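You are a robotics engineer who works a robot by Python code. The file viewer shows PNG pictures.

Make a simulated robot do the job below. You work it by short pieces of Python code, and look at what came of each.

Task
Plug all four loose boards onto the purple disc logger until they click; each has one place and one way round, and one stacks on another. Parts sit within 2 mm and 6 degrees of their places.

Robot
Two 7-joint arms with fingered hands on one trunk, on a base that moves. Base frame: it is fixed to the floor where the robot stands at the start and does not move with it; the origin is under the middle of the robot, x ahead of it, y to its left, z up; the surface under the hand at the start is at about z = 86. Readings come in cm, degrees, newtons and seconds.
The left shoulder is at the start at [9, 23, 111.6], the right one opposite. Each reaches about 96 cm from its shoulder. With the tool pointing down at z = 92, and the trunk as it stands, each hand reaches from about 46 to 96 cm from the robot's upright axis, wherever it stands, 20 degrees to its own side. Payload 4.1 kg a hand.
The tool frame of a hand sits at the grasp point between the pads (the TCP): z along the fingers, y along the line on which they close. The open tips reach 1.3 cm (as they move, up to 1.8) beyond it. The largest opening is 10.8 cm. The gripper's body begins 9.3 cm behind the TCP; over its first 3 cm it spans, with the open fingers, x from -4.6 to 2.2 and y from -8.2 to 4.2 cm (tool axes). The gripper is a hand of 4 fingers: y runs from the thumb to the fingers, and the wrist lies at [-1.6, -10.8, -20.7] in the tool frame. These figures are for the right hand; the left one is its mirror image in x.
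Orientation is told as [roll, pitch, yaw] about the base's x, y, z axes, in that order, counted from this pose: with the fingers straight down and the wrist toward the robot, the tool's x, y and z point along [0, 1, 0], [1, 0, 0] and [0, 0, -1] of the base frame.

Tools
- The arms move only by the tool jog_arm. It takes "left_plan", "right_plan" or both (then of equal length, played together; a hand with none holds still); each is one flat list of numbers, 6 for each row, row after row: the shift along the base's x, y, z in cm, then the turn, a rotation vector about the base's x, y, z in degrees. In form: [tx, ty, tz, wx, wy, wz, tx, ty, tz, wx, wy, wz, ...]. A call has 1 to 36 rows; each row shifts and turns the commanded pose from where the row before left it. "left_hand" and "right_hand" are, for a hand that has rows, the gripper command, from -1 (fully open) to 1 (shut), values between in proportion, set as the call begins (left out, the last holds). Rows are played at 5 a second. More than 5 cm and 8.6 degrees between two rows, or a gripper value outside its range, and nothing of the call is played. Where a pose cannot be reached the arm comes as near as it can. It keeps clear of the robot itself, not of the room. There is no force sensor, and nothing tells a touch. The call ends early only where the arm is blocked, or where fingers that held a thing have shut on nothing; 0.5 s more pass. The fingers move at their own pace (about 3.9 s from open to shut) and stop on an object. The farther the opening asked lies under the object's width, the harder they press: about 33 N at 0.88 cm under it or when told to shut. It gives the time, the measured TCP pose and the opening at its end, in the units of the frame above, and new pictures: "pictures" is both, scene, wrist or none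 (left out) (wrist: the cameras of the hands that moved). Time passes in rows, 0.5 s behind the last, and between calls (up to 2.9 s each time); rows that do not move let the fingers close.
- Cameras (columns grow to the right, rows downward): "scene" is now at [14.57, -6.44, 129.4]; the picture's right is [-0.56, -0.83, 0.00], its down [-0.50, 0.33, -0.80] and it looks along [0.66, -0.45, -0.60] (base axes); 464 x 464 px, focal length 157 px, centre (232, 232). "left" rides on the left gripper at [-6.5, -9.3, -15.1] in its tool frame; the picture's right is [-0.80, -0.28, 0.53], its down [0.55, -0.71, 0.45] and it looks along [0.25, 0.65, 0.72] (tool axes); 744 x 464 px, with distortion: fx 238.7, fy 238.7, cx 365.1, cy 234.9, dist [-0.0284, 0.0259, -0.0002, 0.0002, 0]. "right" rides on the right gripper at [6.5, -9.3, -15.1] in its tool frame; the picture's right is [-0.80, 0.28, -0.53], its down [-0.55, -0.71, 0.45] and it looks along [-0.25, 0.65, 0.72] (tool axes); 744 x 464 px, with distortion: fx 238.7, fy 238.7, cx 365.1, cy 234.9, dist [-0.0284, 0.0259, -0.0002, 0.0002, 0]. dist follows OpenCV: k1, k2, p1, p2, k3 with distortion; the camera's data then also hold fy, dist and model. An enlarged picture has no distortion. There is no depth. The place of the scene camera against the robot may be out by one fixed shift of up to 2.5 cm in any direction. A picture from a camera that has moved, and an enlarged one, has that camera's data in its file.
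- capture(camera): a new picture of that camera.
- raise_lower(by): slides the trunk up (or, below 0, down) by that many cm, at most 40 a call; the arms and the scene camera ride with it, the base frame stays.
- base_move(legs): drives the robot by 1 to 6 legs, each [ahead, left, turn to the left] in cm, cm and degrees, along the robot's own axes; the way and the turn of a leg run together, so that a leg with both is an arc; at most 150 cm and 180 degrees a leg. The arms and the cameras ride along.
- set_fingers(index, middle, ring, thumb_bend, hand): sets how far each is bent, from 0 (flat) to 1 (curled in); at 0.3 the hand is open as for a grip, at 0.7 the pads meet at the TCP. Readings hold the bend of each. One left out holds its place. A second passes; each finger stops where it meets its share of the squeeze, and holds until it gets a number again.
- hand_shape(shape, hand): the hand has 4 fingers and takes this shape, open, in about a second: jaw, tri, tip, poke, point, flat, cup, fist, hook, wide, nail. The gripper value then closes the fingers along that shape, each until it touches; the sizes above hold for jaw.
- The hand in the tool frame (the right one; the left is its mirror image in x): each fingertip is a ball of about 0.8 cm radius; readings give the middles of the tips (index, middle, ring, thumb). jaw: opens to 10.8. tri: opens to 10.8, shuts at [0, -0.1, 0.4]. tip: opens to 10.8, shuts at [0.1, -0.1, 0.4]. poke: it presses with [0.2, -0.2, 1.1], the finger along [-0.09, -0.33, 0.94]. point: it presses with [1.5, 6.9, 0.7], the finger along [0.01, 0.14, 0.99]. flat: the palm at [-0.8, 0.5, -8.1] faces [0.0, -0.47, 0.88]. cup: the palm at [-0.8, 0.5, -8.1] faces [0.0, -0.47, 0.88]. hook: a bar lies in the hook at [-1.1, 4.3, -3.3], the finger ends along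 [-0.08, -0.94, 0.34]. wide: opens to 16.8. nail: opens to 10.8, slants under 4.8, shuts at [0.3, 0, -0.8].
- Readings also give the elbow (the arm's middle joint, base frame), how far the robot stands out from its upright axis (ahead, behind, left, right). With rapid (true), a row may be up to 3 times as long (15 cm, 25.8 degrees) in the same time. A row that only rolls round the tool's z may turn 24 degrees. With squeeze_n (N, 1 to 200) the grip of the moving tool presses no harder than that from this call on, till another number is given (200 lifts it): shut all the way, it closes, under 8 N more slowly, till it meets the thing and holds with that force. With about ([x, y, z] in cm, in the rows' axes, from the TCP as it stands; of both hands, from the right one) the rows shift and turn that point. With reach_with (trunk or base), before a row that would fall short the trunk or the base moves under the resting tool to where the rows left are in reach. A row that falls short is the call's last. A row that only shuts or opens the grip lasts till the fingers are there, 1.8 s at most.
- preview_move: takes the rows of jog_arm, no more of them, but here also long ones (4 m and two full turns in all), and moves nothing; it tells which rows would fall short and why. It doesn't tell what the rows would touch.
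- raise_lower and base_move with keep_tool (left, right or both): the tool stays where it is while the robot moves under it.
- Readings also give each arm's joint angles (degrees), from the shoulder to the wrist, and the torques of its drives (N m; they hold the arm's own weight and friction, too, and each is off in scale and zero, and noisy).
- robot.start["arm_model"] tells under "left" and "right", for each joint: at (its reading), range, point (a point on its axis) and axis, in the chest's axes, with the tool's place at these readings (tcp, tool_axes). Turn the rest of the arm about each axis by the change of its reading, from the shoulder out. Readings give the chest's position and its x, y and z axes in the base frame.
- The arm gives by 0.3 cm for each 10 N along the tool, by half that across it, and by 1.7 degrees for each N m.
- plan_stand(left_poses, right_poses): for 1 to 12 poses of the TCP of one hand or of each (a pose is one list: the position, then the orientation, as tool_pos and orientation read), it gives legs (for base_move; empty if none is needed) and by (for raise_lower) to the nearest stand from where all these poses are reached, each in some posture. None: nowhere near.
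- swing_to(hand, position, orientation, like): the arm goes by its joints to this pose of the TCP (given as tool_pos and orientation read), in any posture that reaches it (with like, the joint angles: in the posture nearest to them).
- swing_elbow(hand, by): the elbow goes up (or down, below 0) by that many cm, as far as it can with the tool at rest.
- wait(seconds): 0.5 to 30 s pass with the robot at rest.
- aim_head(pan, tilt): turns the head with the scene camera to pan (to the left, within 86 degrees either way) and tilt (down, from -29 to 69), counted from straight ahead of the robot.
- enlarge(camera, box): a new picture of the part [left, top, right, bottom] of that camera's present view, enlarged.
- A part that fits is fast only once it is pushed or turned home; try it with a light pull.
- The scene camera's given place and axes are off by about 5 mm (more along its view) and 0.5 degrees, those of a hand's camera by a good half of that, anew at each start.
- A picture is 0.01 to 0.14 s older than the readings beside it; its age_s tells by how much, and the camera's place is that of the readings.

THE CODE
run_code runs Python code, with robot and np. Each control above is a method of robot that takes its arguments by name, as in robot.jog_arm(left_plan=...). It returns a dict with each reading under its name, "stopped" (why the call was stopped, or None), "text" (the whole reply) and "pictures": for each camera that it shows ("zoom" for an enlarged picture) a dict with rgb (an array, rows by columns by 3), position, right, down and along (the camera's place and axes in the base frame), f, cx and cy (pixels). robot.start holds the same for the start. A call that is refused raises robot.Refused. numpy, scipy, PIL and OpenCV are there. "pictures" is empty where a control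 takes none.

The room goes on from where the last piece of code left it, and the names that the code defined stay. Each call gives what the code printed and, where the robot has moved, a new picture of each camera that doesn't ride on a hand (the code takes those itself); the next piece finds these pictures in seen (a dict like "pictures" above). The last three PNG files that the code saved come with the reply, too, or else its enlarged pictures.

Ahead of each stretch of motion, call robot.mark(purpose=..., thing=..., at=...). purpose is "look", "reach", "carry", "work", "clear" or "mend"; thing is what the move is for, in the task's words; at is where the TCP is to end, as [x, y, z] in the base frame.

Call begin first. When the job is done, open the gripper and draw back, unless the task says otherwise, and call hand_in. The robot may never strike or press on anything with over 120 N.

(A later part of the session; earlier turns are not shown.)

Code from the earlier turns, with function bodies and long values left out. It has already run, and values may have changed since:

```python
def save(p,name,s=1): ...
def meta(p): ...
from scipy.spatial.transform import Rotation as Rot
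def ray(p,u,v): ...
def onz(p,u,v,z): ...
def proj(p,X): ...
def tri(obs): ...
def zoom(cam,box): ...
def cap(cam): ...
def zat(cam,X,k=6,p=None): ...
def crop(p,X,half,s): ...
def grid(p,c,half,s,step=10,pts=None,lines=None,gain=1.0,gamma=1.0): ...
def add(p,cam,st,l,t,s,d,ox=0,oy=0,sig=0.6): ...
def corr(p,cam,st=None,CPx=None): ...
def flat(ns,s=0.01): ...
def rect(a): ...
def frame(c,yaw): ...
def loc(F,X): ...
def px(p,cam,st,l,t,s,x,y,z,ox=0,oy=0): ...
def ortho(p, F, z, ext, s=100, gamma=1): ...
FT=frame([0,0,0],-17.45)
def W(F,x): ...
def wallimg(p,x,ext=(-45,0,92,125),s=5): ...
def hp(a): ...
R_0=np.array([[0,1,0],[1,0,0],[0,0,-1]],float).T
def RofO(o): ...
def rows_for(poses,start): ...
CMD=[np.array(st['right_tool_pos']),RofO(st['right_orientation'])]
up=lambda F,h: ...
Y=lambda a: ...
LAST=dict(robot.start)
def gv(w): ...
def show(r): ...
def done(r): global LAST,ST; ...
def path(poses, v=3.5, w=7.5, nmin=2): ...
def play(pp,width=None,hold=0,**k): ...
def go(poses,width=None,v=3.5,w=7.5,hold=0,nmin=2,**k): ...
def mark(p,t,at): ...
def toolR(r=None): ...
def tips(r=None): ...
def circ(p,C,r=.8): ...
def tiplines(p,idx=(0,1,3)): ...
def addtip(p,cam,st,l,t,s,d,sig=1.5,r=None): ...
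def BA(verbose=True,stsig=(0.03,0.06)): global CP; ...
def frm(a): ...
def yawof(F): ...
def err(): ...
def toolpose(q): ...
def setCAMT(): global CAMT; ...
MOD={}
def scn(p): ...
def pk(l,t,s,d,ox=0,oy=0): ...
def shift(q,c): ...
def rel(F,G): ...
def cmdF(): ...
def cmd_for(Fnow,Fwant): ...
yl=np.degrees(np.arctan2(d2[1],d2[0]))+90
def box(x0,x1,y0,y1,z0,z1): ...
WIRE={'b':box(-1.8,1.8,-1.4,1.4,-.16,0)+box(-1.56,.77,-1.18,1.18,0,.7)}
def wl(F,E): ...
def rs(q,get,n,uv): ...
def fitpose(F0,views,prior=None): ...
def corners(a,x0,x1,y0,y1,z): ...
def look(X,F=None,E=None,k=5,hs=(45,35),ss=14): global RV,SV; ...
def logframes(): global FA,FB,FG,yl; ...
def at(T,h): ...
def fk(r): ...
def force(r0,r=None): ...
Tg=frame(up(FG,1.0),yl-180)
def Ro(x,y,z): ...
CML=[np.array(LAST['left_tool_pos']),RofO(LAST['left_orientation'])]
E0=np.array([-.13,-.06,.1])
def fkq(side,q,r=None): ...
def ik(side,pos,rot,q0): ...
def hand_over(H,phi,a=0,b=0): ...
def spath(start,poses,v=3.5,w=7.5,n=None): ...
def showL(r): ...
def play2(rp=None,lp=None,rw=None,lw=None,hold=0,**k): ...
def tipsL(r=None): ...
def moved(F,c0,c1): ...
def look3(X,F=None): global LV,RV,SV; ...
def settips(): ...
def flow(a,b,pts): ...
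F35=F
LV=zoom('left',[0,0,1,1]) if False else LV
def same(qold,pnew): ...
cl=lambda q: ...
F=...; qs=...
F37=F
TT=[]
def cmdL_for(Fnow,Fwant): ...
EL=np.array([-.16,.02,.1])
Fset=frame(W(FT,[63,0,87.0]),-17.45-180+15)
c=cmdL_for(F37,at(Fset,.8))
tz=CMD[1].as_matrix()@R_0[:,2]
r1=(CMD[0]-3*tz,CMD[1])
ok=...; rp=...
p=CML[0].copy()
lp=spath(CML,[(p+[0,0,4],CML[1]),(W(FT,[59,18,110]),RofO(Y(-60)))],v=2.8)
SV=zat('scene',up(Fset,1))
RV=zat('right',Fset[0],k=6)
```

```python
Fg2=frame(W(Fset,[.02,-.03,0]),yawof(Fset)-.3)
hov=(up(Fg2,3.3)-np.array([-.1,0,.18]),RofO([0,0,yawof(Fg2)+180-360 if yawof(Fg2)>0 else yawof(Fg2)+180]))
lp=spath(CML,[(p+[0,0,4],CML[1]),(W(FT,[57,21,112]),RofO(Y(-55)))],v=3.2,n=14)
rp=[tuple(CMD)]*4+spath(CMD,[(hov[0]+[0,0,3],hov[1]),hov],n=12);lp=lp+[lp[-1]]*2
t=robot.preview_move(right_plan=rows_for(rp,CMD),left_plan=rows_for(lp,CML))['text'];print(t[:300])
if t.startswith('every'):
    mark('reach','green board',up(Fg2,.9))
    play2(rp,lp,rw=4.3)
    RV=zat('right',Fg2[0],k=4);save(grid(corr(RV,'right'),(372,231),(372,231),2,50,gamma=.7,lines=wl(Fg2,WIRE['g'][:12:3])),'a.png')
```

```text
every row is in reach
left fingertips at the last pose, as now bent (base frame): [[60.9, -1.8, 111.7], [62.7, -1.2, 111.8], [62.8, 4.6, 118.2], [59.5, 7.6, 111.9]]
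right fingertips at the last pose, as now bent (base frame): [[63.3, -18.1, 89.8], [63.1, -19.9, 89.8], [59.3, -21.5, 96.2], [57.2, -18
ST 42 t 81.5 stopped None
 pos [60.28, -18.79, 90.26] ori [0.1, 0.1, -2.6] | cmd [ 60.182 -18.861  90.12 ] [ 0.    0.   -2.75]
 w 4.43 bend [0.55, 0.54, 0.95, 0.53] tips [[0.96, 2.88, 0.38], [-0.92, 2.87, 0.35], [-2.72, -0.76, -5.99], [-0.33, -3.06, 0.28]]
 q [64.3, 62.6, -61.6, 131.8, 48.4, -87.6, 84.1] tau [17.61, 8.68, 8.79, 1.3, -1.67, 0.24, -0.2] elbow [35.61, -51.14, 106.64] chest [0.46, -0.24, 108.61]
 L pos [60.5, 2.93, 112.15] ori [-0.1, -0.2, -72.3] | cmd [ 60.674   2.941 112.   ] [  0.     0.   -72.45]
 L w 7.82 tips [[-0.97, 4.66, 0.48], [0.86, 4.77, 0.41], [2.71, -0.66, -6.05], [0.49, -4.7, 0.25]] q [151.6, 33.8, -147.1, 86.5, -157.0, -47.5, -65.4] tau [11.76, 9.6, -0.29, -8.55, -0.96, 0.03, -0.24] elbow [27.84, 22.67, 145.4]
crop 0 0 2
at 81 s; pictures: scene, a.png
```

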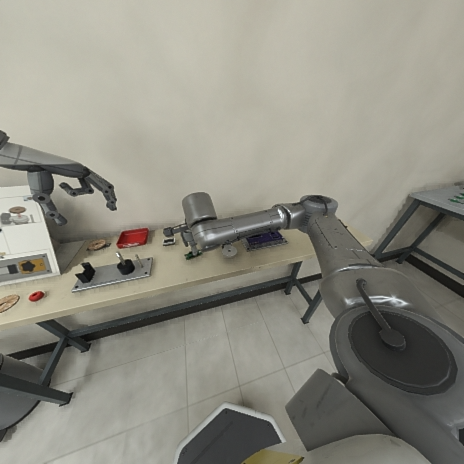

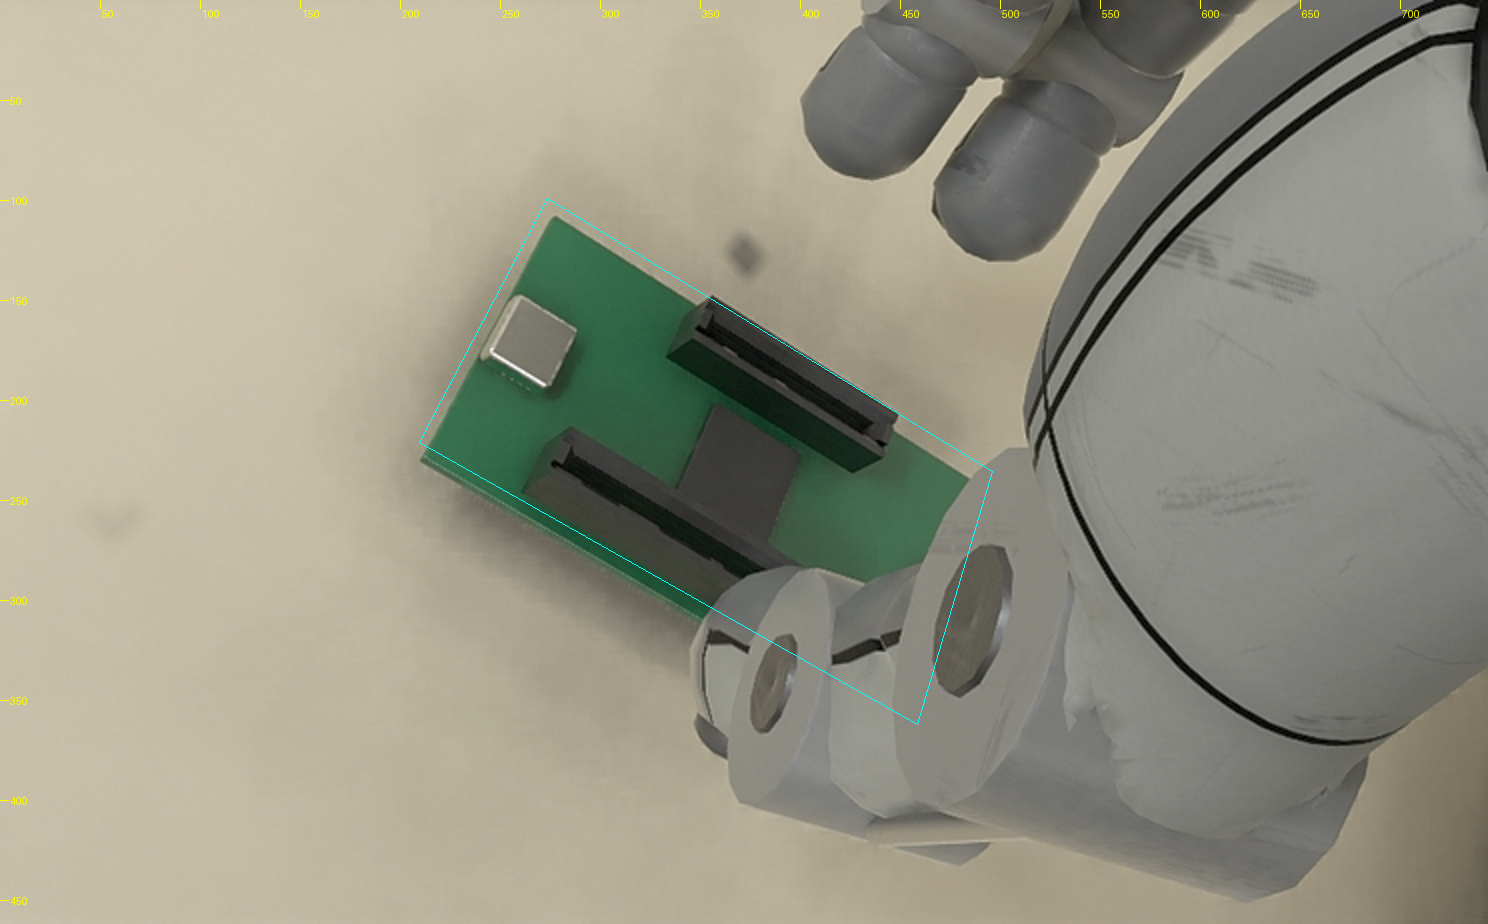

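```python
import inspect
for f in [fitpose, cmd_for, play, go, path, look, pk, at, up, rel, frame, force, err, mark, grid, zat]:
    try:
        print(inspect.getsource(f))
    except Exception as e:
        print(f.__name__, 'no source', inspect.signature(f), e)
print(CMD, CML)
print({k:np.round(v,2).tolist() for k,v in MOD.items() if k.startswith('g')})
```

```text
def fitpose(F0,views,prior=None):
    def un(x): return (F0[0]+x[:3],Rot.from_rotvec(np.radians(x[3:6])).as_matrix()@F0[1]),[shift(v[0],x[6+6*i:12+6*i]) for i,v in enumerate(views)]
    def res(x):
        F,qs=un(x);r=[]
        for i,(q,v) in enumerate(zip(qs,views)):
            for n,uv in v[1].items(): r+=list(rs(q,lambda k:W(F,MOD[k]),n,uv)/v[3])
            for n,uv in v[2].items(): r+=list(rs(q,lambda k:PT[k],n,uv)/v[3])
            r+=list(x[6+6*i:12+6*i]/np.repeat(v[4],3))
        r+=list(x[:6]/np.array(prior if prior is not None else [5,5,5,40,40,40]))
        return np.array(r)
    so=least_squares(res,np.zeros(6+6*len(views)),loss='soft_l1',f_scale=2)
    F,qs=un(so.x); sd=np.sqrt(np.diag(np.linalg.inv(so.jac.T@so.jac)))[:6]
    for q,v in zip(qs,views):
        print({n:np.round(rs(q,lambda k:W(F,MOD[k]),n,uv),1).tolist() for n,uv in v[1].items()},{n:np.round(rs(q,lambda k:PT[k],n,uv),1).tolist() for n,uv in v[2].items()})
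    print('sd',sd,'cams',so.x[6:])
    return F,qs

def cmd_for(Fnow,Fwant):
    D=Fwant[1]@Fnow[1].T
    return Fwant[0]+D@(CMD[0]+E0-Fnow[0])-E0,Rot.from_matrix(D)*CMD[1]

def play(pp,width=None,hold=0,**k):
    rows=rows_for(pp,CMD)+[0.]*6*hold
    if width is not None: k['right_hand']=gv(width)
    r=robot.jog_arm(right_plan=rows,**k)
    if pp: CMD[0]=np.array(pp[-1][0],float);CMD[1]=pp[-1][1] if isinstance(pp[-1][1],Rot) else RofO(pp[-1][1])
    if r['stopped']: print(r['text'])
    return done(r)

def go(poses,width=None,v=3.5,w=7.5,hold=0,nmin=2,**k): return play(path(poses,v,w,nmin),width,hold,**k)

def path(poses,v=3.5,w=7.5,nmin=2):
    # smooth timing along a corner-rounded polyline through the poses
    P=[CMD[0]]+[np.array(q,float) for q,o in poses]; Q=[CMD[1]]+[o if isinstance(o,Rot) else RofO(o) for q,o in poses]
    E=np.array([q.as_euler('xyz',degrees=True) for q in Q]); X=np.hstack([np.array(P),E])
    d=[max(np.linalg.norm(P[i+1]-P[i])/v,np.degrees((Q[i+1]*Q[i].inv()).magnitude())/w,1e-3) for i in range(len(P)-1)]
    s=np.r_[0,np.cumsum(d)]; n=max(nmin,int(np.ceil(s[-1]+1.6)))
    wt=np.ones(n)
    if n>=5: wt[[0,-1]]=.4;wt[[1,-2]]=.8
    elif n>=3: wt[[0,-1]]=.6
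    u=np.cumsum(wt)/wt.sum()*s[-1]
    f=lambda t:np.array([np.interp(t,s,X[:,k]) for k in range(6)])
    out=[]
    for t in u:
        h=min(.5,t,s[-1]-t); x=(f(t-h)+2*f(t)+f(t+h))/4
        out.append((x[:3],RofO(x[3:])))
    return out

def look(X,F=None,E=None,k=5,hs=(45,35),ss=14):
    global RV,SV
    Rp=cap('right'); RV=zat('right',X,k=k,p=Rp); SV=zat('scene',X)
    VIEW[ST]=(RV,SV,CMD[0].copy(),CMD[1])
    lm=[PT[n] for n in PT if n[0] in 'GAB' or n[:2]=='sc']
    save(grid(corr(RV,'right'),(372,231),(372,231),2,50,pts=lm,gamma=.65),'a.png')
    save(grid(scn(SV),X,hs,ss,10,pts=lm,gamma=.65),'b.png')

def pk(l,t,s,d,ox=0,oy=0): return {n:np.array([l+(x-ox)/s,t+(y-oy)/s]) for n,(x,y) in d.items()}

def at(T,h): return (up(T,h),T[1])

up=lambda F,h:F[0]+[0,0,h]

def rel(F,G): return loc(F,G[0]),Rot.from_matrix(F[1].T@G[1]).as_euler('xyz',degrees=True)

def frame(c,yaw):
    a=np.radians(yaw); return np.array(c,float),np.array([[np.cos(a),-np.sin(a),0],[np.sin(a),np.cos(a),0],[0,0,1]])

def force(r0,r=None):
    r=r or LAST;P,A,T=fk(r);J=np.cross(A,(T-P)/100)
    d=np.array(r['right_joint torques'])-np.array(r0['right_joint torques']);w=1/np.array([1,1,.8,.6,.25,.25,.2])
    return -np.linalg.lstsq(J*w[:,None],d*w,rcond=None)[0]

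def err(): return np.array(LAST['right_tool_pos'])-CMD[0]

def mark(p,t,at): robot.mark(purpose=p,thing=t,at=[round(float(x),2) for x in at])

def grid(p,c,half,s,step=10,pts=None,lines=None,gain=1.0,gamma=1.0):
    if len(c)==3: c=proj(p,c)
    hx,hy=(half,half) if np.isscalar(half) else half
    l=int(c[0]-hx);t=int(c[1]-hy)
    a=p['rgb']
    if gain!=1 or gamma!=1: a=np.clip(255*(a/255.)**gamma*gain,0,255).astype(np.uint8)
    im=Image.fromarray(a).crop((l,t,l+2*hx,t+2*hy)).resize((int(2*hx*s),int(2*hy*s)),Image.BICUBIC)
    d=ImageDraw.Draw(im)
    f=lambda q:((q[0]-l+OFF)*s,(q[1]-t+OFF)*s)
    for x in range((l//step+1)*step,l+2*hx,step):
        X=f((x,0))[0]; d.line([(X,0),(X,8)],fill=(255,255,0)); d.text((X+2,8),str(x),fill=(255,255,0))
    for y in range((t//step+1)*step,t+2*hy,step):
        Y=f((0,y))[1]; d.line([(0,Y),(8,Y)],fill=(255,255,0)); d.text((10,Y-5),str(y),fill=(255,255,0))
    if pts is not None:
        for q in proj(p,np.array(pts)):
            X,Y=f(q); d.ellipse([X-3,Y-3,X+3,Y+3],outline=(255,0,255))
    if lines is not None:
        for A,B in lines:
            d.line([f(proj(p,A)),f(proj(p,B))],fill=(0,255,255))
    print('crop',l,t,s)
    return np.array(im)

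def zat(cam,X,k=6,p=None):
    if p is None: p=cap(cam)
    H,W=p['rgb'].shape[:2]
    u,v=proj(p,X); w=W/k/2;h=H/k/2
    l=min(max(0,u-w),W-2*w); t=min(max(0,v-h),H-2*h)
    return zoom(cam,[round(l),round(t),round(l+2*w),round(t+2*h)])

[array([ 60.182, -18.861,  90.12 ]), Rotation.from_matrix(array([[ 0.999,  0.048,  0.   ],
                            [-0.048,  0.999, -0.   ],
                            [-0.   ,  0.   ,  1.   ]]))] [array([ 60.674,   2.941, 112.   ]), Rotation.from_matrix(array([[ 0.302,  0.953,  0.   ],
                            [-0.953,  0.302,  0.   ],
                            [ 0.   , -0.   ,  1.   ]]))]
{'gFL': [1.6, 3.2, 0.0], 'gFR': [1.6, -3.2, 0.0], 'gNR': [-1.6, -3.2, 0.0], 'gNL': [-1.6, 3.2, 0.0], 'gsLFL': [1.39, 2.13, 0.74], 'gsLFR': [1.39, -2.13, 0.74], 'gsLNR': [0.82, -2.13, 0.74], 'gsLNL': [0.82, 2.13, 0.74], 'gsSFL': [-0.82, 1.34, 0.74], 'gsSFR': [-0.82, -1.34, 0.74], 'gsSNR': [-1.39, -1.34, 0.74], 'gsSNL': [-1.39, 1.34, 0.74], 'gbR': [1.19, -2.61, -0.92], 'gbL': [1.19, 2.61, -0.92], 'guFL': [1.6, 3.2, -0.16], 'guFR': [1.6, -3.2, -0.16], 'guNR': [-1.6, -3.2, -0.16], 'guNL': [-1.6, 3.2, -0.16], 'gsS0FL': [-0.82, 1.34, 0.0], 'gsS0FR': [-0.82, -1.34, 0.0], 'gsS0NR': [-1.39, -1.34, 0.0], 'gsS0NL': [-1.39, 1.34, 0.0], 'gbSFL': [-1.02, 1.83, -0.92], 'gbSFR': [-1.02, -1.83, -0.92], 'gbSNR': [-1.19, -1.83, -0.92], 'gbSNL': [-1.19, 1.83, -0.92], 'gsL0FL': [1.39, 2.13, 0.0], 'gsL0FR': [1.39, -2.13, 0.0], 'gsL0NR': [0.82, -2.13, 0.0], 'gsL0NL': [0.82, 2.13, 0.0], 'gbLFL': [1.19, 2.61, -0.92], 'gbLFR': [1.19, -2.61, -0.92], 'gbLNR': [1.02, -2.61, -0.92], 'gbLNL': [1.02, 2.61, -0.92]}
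at 81 s; pictures: none, as the robot has not moved
```

```python
print(Fg2[0],yawof(Fg2), yl, Tg[0], yawof(Tg), E0)
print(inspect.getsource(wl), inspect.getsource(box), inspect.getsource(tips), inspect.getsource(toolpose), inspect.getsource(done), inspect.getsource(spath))
Rp=cap('right'); RV=zat('right',Fg2[0],k=5,p=Rp)
q=corr(RV,'right')
save(grid(q,(372,231),(372,231),2,50,gamma=.65),'a.png')
save(grid(q,(372,231),(372,231),2,50,gamma=.65,lines=wl(Fg2,'g'),pts=tips()),'b.png')
save(Rp['rgb'],'c.png',2)
```

```text
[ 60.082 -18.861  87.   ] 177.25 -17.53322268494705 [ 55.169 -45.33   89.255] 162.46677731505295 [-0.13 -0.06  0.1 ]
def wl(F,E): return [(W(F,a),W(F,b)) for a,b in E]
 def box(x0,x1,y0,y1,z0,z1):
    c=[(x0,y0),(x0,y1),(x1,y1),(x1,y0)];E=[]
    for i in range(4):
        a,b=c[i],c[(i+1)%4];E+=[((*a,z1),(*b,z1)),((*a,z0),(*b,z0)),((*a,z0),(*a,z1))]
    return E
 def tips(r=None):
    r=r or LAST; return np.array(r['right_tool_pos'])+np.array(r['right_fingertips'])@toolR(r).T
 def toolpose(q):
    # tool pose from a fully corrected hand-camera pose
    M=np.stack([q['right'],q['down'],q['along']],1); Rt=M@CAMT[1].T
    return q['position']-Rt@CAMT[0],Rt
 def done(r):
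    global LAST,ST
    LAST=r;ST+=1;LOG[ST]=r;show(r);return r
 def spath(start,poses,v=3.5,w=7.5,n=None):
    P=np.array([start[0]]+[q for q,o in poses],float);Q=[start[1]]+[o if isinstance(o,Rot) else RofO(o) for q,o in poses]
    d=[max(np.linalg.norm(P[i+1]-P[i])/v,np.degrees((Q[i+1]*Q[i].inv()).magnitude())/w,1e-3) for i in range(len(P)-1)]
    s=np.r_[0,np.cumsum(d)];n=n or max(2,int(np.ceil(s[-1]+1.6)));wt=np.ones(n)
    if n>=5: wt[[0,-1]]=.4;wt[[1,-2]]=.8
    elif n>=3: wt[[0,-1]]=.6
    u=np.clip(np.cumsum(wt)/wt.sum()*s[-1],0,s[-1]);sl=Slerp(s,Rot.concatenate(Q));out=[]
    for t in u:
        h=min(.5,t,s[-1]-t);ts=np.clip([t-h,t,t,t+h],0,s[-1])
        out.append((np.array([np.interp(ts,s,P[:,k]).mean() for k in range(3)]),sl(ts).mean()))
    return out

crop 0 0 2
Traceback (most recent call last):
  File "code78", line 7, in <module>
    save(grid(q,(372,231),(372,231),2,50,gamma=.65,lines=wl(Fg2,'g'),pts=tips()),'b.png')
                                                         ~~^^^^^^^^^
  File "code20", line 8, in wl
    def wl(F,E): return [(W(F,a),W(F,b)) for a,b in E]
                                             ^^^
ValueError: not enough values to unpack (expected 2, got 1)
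at 81 s; pictures: a.png
```

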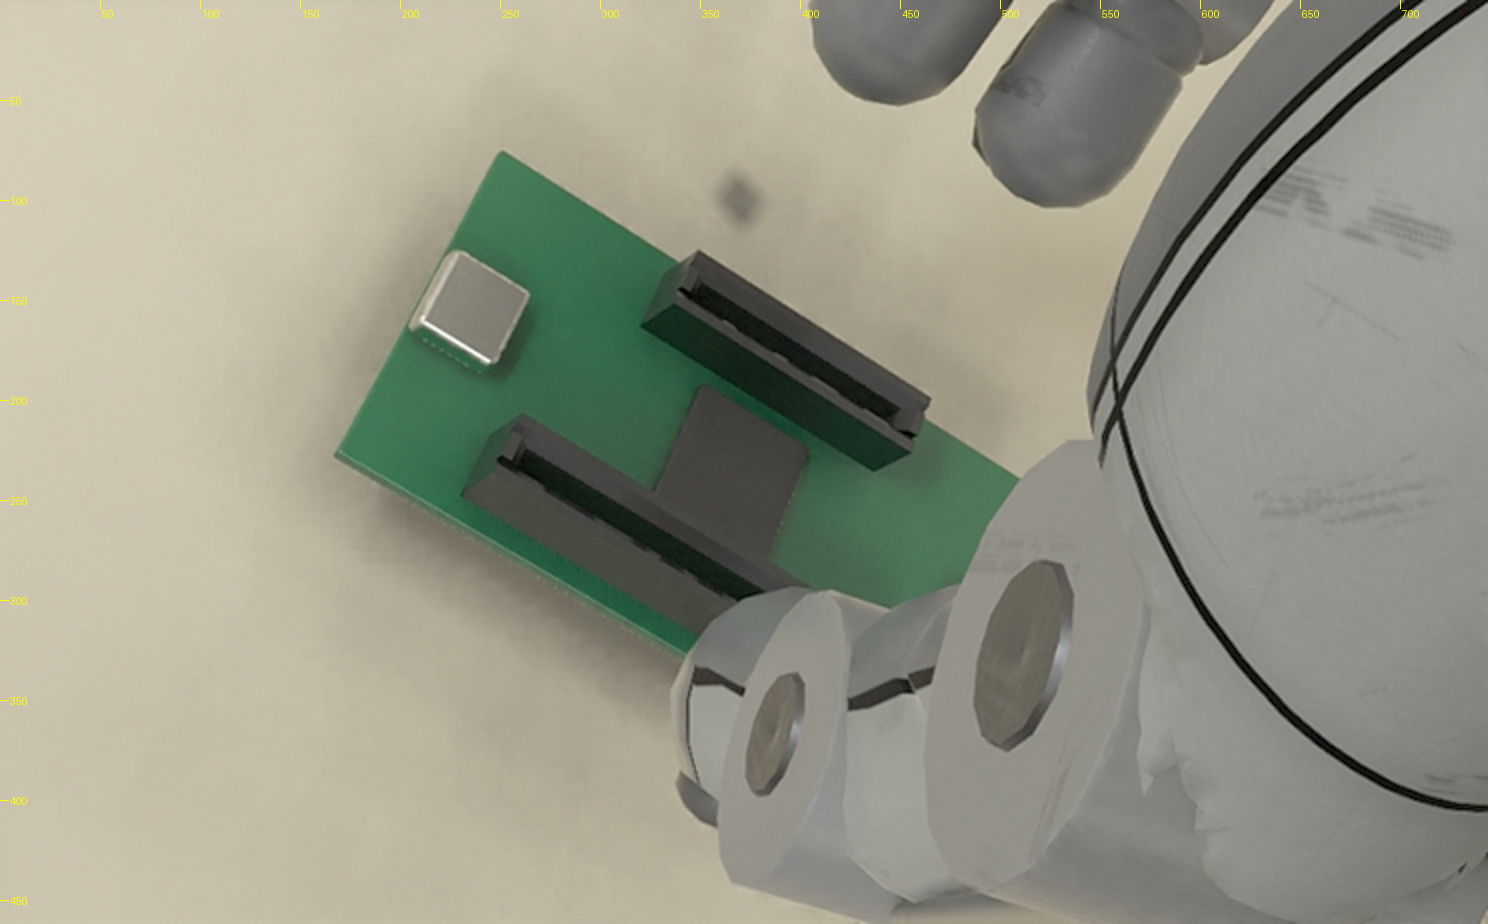

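```python
b=pk(0,0,2,dict(gNR=(502,151),gFR=(335,453),gsSNR=(698,250),gsSNL=(931,399),gsSFR=(676,298),gsSFL=(912,450),gsLNR=(522,414),gsLFR=(495,470),gsL0FR=(461,493),gsS0FR=(641,325),gsS0FL=(874,471)))
b.update(pk(0,0,2,{'gNR-gNL':(1019,478),'gFR-gFL':(690,652)}))
Fg3,qs=fitpose(Fg2,[(q,b,{},1.0,(.05,.1))],prior=[3,3,.03,.3,.3,20])
print(Fg3[0],yawof(Fg3))
print('tips in board frame',np.round([loc(Fg3,t) for t in tips()],2))
print('tool',toolpose(qs[0])[0],loc(Fg3,toolpose(qs[0])[0]))
print(LAST['right_fingertips'])
save(grid(qs[0],(372,231),(372,231),2,50,gamma=.65,lines=wl(Fg3,WIRE['g']),pts=tips()),'b.png')
```

```text
{'gNR': [-0.1, -0.5], 'gFR': [2.2, -0.6], 'gsSNR': [0.0, -1.0], 'gsSNL': [1.2, -0.8], 'gsSFR': [-0.8, 1.1], 'gsSFL': [1.3, 0.3], 'gsLNR': [0.4, -1.3], 'gsLFR': [-0.6, 0.6], 'gsL0FR': [-0.8, 0.5], 'gsS0FR': [-1.4, 0.3], 'gsS0FL': [-0.2, 0.3], 'gNR-gNL': [0.7], 'gFR-gFL': [-1.8]} {}
sd [0.067 0.064 0.031 0.254 0.267 0.194] cams [ 0.     0.     0.064 -0.037 -0.046  0.   ]
[ 59.974 -19.021  86.979] 176.44097186785544
tips in board frame [[-3.15 -1.26  2.9 ]
 [-3.17  0.62  2.93]
 [ 0.43  2.48  9.27]
 [ 2.77  0.13  3.  ]]
tool [ 60.122 -18.717  90.289] [-0.123 -0.318  3.31 ]
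[[0.96, 2.88, 0.38], [-0.92, 2.87, 0.35], [-2.72, -0.76, -5.99], [-0.33, -3.06, 0.28]]
crop 0 0 2
at 81 s; pictures: b.png
```

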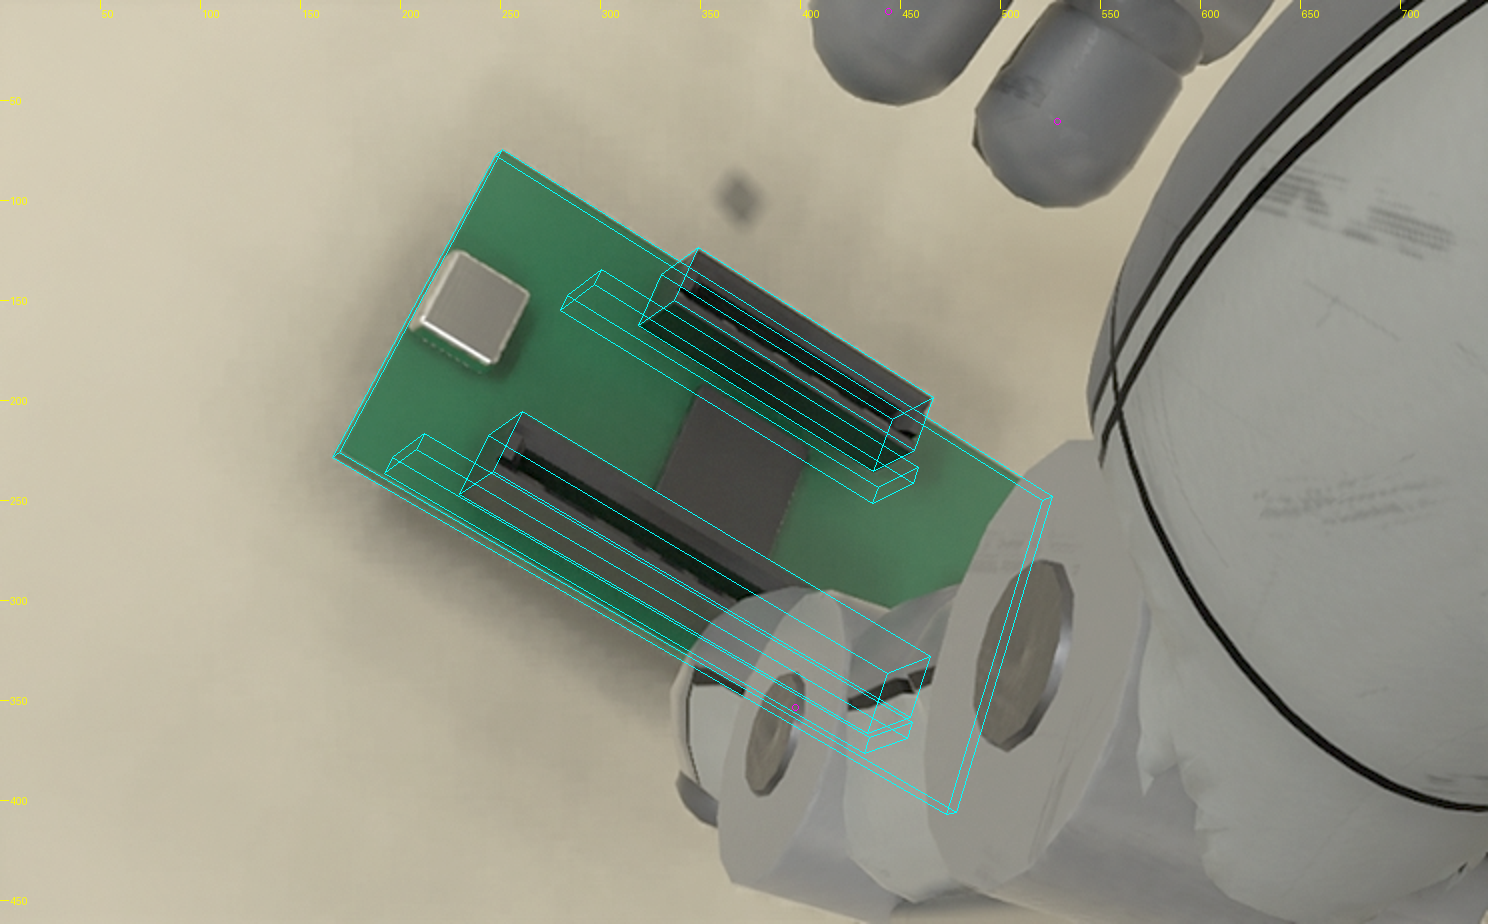

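```python
tp,tR=toolpose(qs[0])
print(tR, np.degrees(np.arctan2(tR[1,1],tR[0,1])))
want=W(Fg3,[-0.06,0.02,0.87])
dyaw=(yawof(Fg3)-180)-np.degrees(np.arctan2(tR[1,1],tR[0,1]))
print(want-tp,dyaw)
P1=CMD[0]+want-tp; O1=RofO([0,0,dyaw])*CMD[1]
mark('reach','green board',P1)
Pm=P1.copy();Pm[2]+=1.5
r=play([(Pm,O1),(P1+[0,0,.5],O1),(P1,O1)])
Rp=cap('right'); RV=zat('right',Fg3[0],k=5,p=Rp); q=corr(RV,'right')
print(toolpose(q)[0],loc(Fg3,toolpose(q)[0]))
save(grid(q,(372,231),(372,231),2,50,gamma=.65,lines=wl(Fg3,WIRE['g']),pts=tips()),'b.png')
```

```text
[[ 0.045  0.999 -0.003]
 [ 0.999 -0.045  0.003]
 [ 0.003 -0.003 -1.   ]] -2.602259247514572
[-0.088 -0.33  -2.44 ] -0.9567688846299895
ST 43 t 82.4 stopped None
 pos [60.16, -19.11, 87.81] ori [0.1, 0.2, -3.7] | cmd [ 60.094 -19.191  87.68 ] [ 0.     0.    -3.707]
 w 4.43 bend [0.55, 0.54, 0.95, 0.53] tips [[0.96, 2.88, 0.38], [-0.92, 2.87, 0.35], [-2.72, -0.76, -5.99], [-0.33, -3.06, 0.28]]
 q [61.6, 62.0, -62.9, 131.5, 44.8, -86.9, 85.2] tau [17.39, 8.79, 8.68, 1.76, -1.62, 0.21, -0.15] elbow [35.33, -51.13, 105.22] chest [0.45, -0.23, 108.61]
[ 60.009 -19.128  87.896] [-0.04   0.103  0.917]
crop 0 0 2
at 82 s; pictures: scene, b.png
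```

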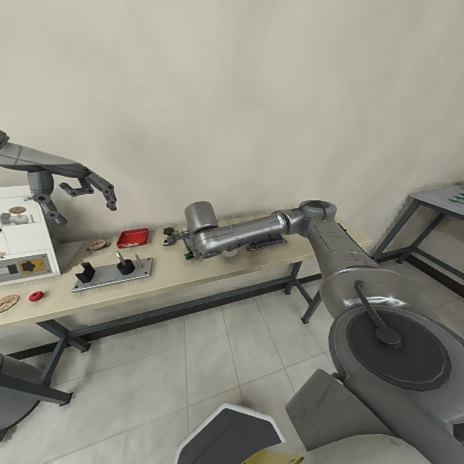

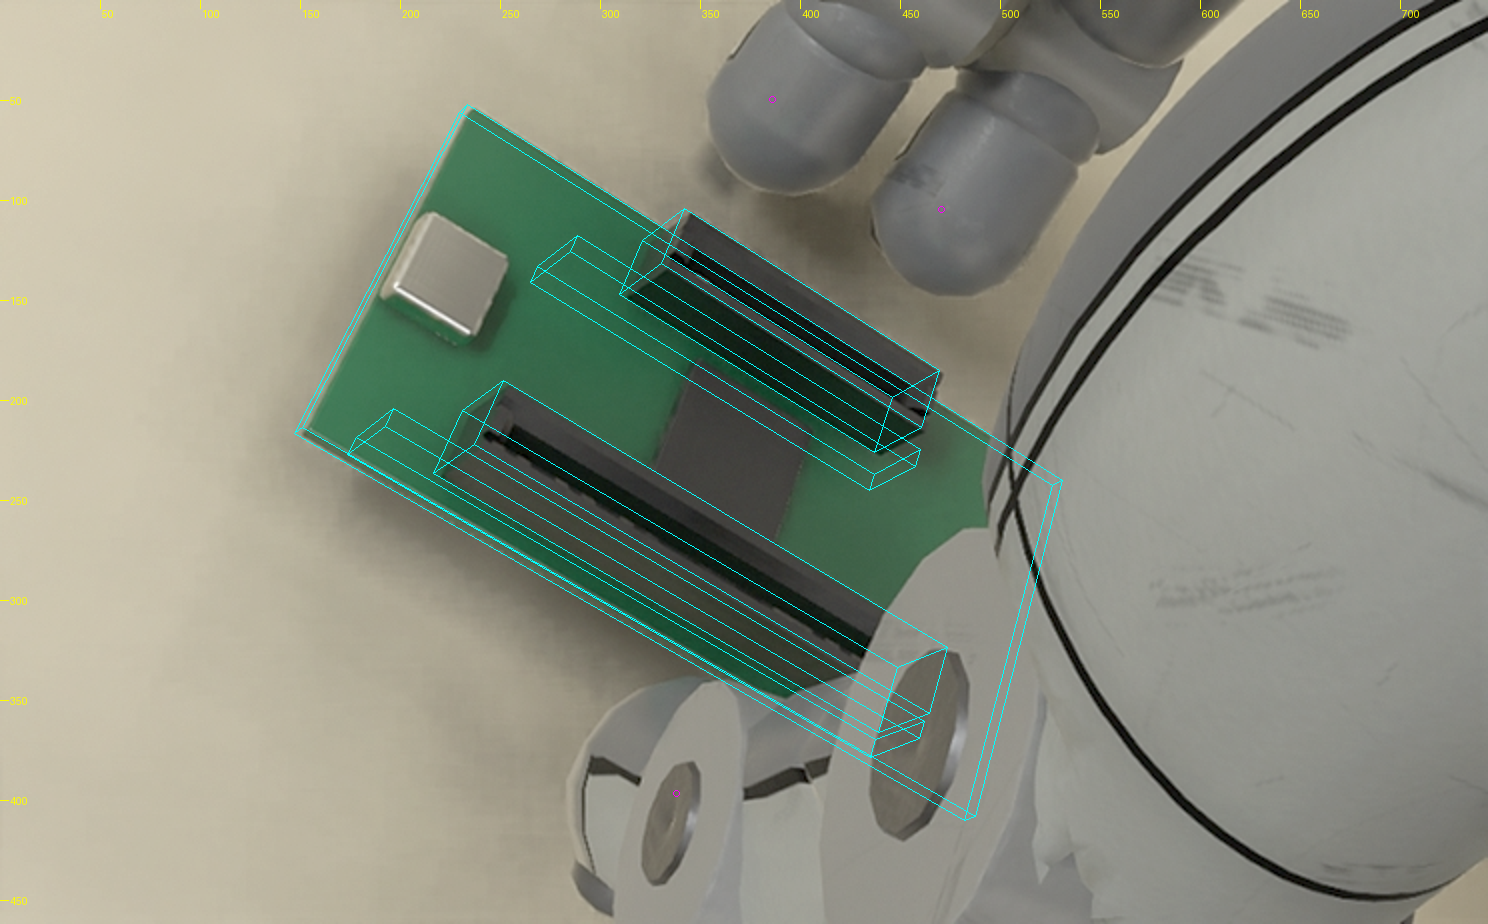

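```python
REF0=LAST
r=robot.jog_arm(right_plan=[0,0,-0.03,0,0,0]+[0]*6*4,right_hand=1,squeeze_n=18); CMD[0]=CMD[0]+[0,0,-.03]; done(r)
print(r['text'][:600])
Rp=cap('right'); RV=zat('right',Fg3[0],k=5,p=Rp); q=corr(RV,'right')
print(toolpose(q)[0],loc(Fg3,toolpose(q)[0]),force(REF0))
save(grid(q,(372,231),(372,231),2,50,gamma=.65,pts=tips()),'a.png')
```

```text
ST 44 t 85.1 stopped None
 pos [60.16, -19.2, 88.01] ori [0.0, 0.1, -3.7] | cmd [ 60.094 -19.191  87.65 ] [ 0.     0.    -3.707]
 w 2.24 bend [0.63, 0.64, 1.0, 0.6] tips [[0.94, 1.72, 0.38], [-0.87, 1.62, 0.33], [-2.69, -0.4, -7.1], [-0.02, -2.05, 0.35]]
 q [61.7, 62.1, -62.9, 131.5, 44.8, -87.0, 85.1] tau [16.7, 7.73, 8.19, 2.74, -1.25, 0.37, -0.06] elbow [35.33, -51.13, 105.22] chest [0.41, -0.23, 108.61]
t: 85.1
left_tool_pos: [60.48, 2.94, 112.15]
left_orientation: [-0.1, -0.2, -72.3]
left_width: 7.82
left_shape: tri
left_bend: [0.41, 0.41, 0.95, 0.42]
left_fingertips: [[-0.97, 4.66, 0.48], [0.86, 4.77, 0.41], [2.71, -0.66, -6.05], [0.49, -4.7, 0.25]]
left_joint angles: [151.5, 33.8, -147.1, 86.4, -157.0, -47.6, -65.4]
left_joint torques: [12.77, 10.49, -0.83, -8.49, -0.98, 0.08, -0.24]
left_elbow: [28.22, 22.25, 145.25]
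right_tool_pos: [60.16, -19.2, 88.01]
right_orientation: [0.0, 0.1, -3.7]
right_width: 2.24
right_shape: tri
right_bend: [0.63, 0.64, 1.0, 0.6]
right_fingertips: [[0.94, 1.72
[ 60.013 -19.087  87.994] [-0.041  0.062  1.015] [ 1.897 -1.167  0.515]
crop 0 0 2
at 85 s; pictures: scene, a.png
```

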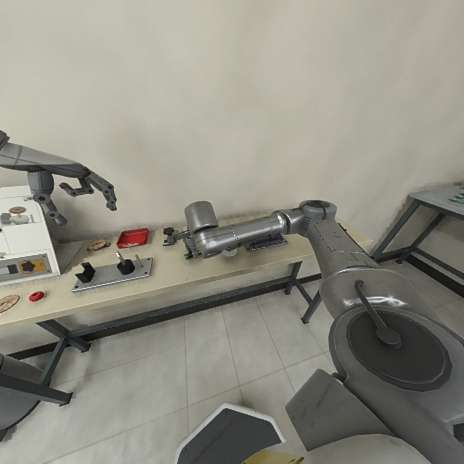

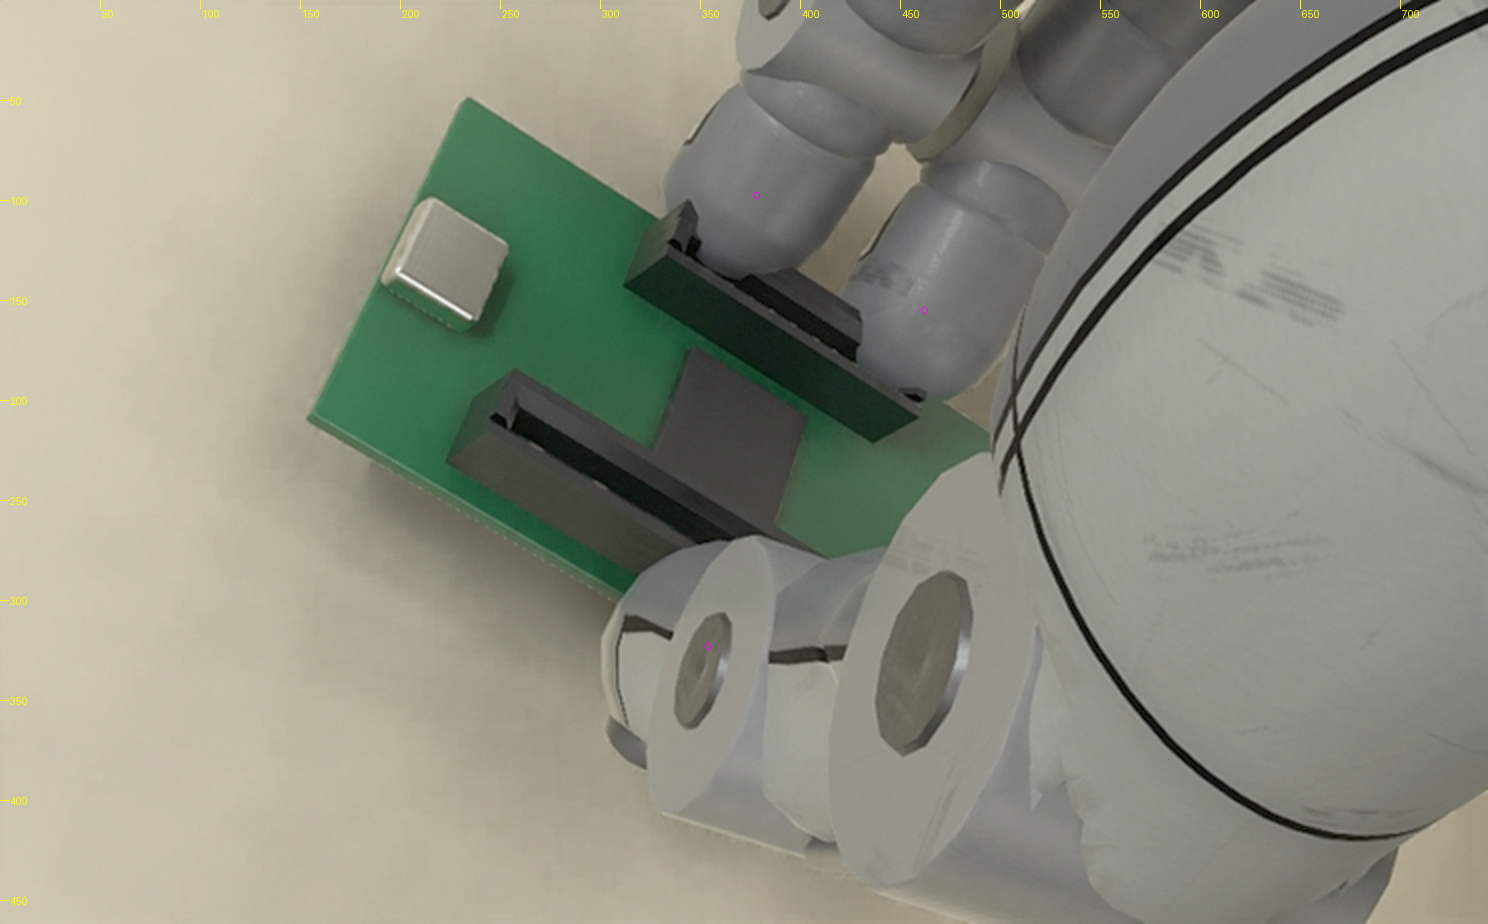

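```python
b=pk(0,0,2,dict(gNR=(468,97),gFR=(307,414),gsSNR=(689,200),gsSFR=(664,250),gsSFL=(920,416),gsLNR=(515,369),gsLFR=(486,429),gsL0FR=(446,460),gsS0FR=(624,285),gsS0FL=(873,443)))
b.update(pk(0,0,2,{'gNR-gNL':(988,433),'gFR-gFL':(624,594)}))
Fg4,qs=fitpose(Fg3,[(q,b,{},1.0,(.001,.001))],prior=[3,3,.1,3,3,20])
print(Fg4[0],yawof(Fg4),rel(Fg3,Fg4))
tp,tR=toolpose(qs[0]); print(loc(Fg4,tp), np.round([loc(Fg4,tp+tR@np.array(t)) for t in LAST['right_fingertips']],2))
print(tp-CMD[0])
save(grid(qs[0],(372,231),(372,231),2,50,gamma=.65,lines=wl(Fg4,WIRE['g']),pts=tips()),'b.png')
```

```text
{'gNR': [0.7, 0.0], 'gFR': [3.2, -0.4], 'gsSNR': [-1.1, -0.7], 'gsSFR': [0.8, 1.4], 'gsSFL': [0.7, 0.1], 'gsLNR': [-0.6, -1.2], 'gsLFR': [0.3, 0.4], 'gsL0FR': [-1.5, 0.3], 'gsS0FR': [-1.5, 0.2], 'gsS0FL': [-0.4, 0.3], 'gNR-gNL': [1.1], 'gFR-gFL': [-0.6]} {}
sd [0.034 0.022 0.057 0.373 0.463 0.191] cams [-0. -0. -0.  0.  0. -0.]
[ 60.012 -18.987  87.004] 176.68588589242336 (array([-0.036, -0.036,  0.025]), array([-1.144, -2.097,  0.242]))
[0.032 0.078 0.992] [[-1.71 -0.84  0.66]
 [-1.59  0.96  0.74]
 [ 0.72  2.62  8.12]
 [ 2.07  0.09  0.57]]
[-0.081  0.104  0.344]
crop 0 0 2
at 85 s; pictures: b.png
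```

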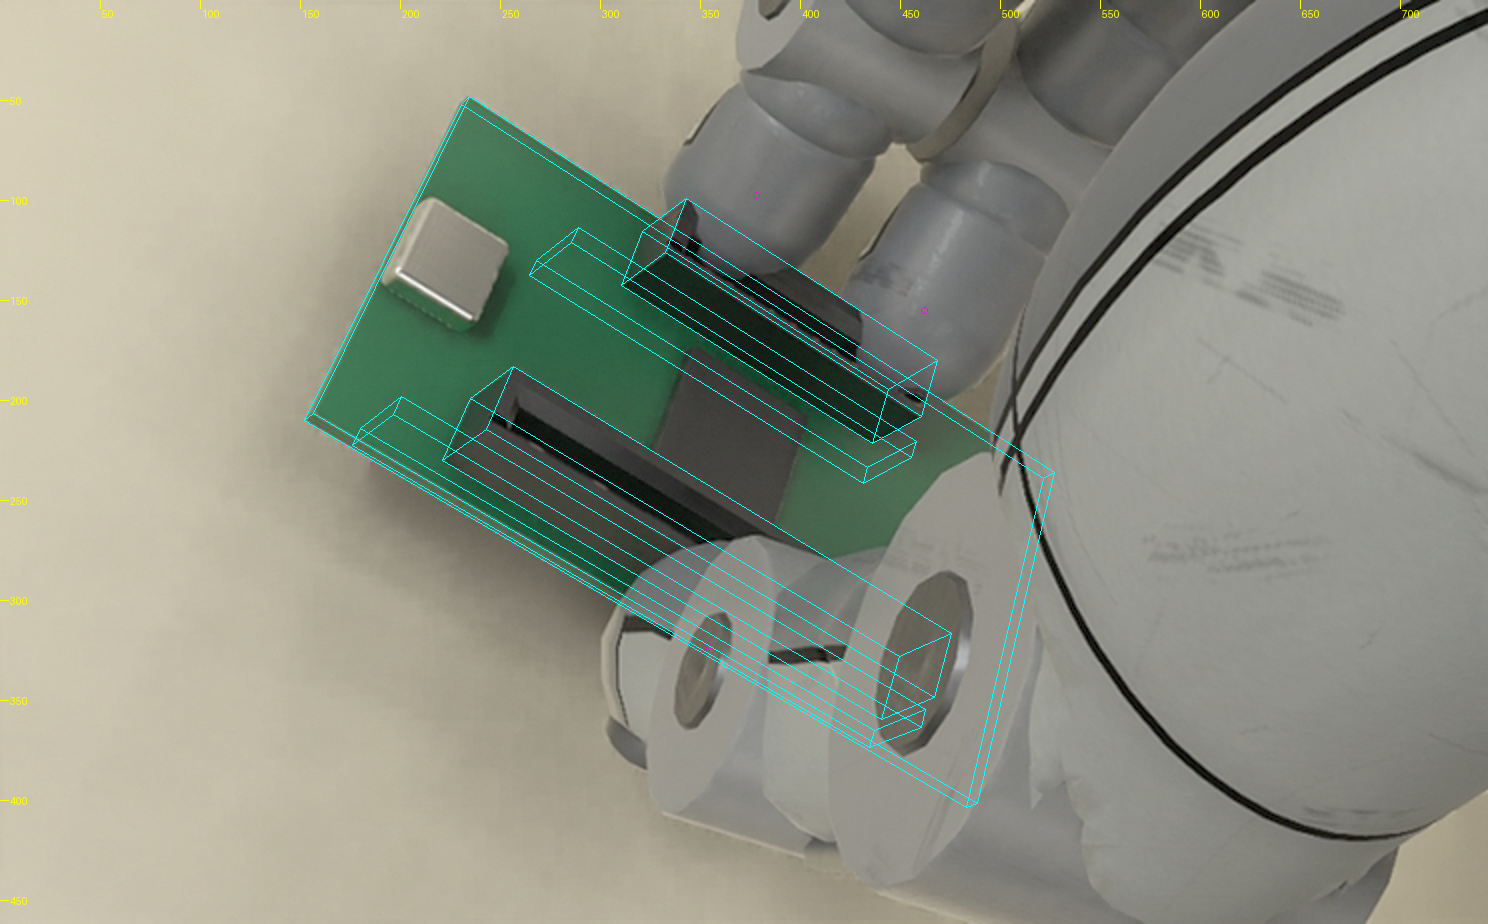

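```python
Gtool=(tR.T@(Fg4[0]-tp),tR.T@Fg4[1])
goal=cmd_for(Fg4,at(Tg,1.3))
mark('carry','green board',goal[0])
r=play([(CMD[0]+[0,0,.4],CMD[1]),(CMD[0]+[0,0,1.0],CMD[1])])
Rp=cap('right'); RV=zat('right',up(Fg3,1),k=5,p=Rp); q=corr(RV,'right')
def inhand(q,G):
    tp,tR=toolpose(q); return (tp+tR@G[0],tR@G[1])
Fp=inhand(q,Gtool)
save(grid(q,(372,231),(372,231),2,50,gamma=.65,lines=wl(Fp,WIRE['g']),pts=tips()),'b.png')
```

```text
ST 45 t 86.0 stopped None
 pos [60.05, -19.26, 88.79] ori [0.1, 0.2, -3.6] | cmd [ 60.094 -19.191  88.65 ] [ 0.     0.    -3.707]
 w 2.24 bend [0.63, 0.63, 1.0, 0.6] tips [[1.0, 1.72, 0.48], [-0.87, 1.62, 0.33], [-2.69, -0.4, -7.1], [-0.02, -2.05, 0.35]]
 q [62.4, 62.4, -62.1, 131.7, 46.2, -87.4, 84.9] tau [18.45, 9.04, 8.91, 1.88, -1.62, 0.13, -0.1] elbow [35.34, -51.29, 105.54] chest [0.44, -0.22, 108.61]
crop 0 0 2
at 86 s; pictures: scene, b.png
```

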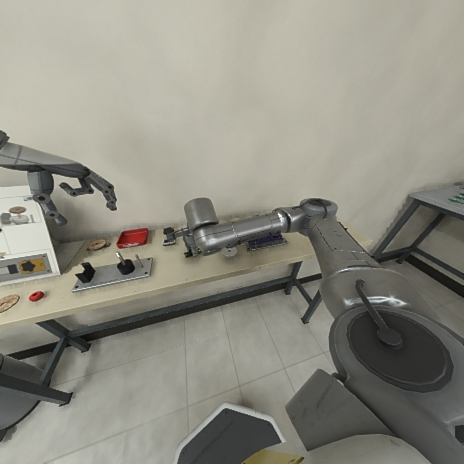

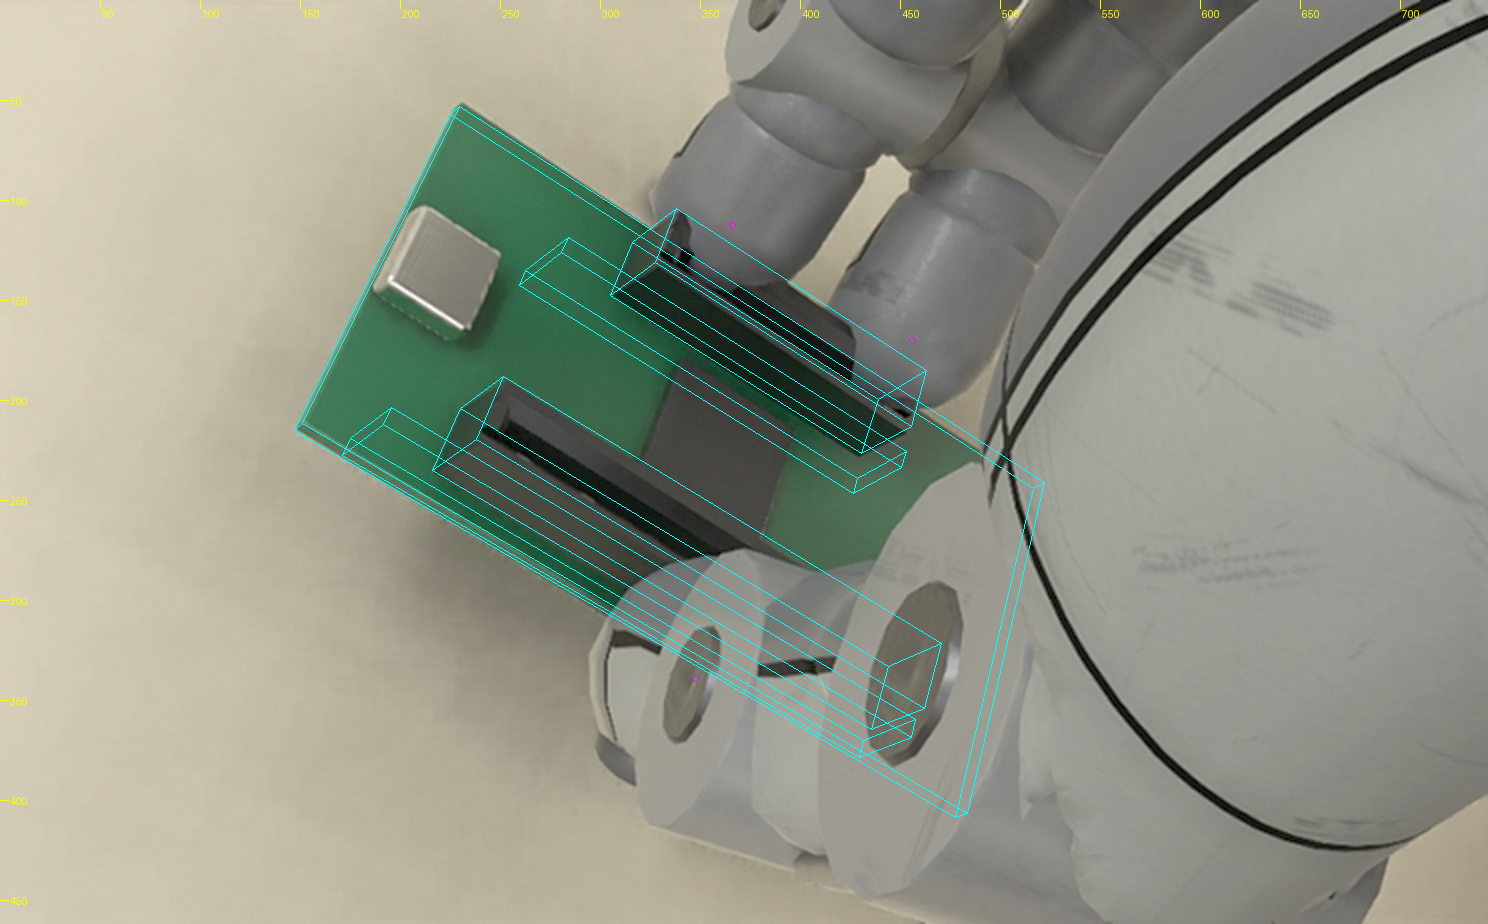

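```python
E0=np.array([-.1,0.0,.15])
Fn=(CMD[0]+E0+ (Fp[0]-toolpose(q)[0]), frame([0,0,0],yawof(Fp))[1])
goal=cmd_for(Fn,at(Tg,1.4))
print(goal[0],goal[1].as_euler('xyz',degrees=True))
A=CMD[0]+0.12*(goal[0]-CMD[0]);A[2]=93.6
B=CMD[0]+0.9*(goal[0]-CMD[0]);B[2]=93.8
pp=path([(A,RofO([0,0,-5.5])),(B,goal[1]),goal],v=3.0)
pv=robot.preview_move(right_plan=rows_for(pp,CMD)); print(pv['text'][:400])
r=play(pp)
look(up(Tg,1.0),k=4,hs=(45,35),ss=14)
```

```text
[ 55.247 -45.431  91.495] [  0.      0.    -18.063]
every row is in reach
right fingertips at the last pose, as now bent (base frame): [[57.2, -45.0, 91.2], [56.6, -46.8, 91.2], [54.0, -48.0, 98.7], [53.3, -44.9, 91.3]]
ST 46 t 88.9 stopped None
 pos [55.24, -45.38, 91.64] ori [0.0, -0.2, -17.7] | cmd [ 55.247 -45.431  91.495] [  0.      0.    -18.063]
 w 2.17 bend [0.63, 0.63, 1.0, 0.61] tips [[1.0, 1.72, 0.48], [-0.87, 1.62, 0.33], [-2.69, -0.4, -7.1], [-0.02, -2.05, 0.35]]
 q [44.5, 100.4, -52.2, 131.5, 55.7, -61.9, 77.1] tau [11.54, 14.0, 8.15, -0.17, -1.56, 0.19, -0.07] elbow [14.7, -60.93, 117.05] chest [0.3, -0.29, 108.59]
crop 0 0 2
crop 185 222 14
at 89 s; pictures: scene, a.png, b.png
```

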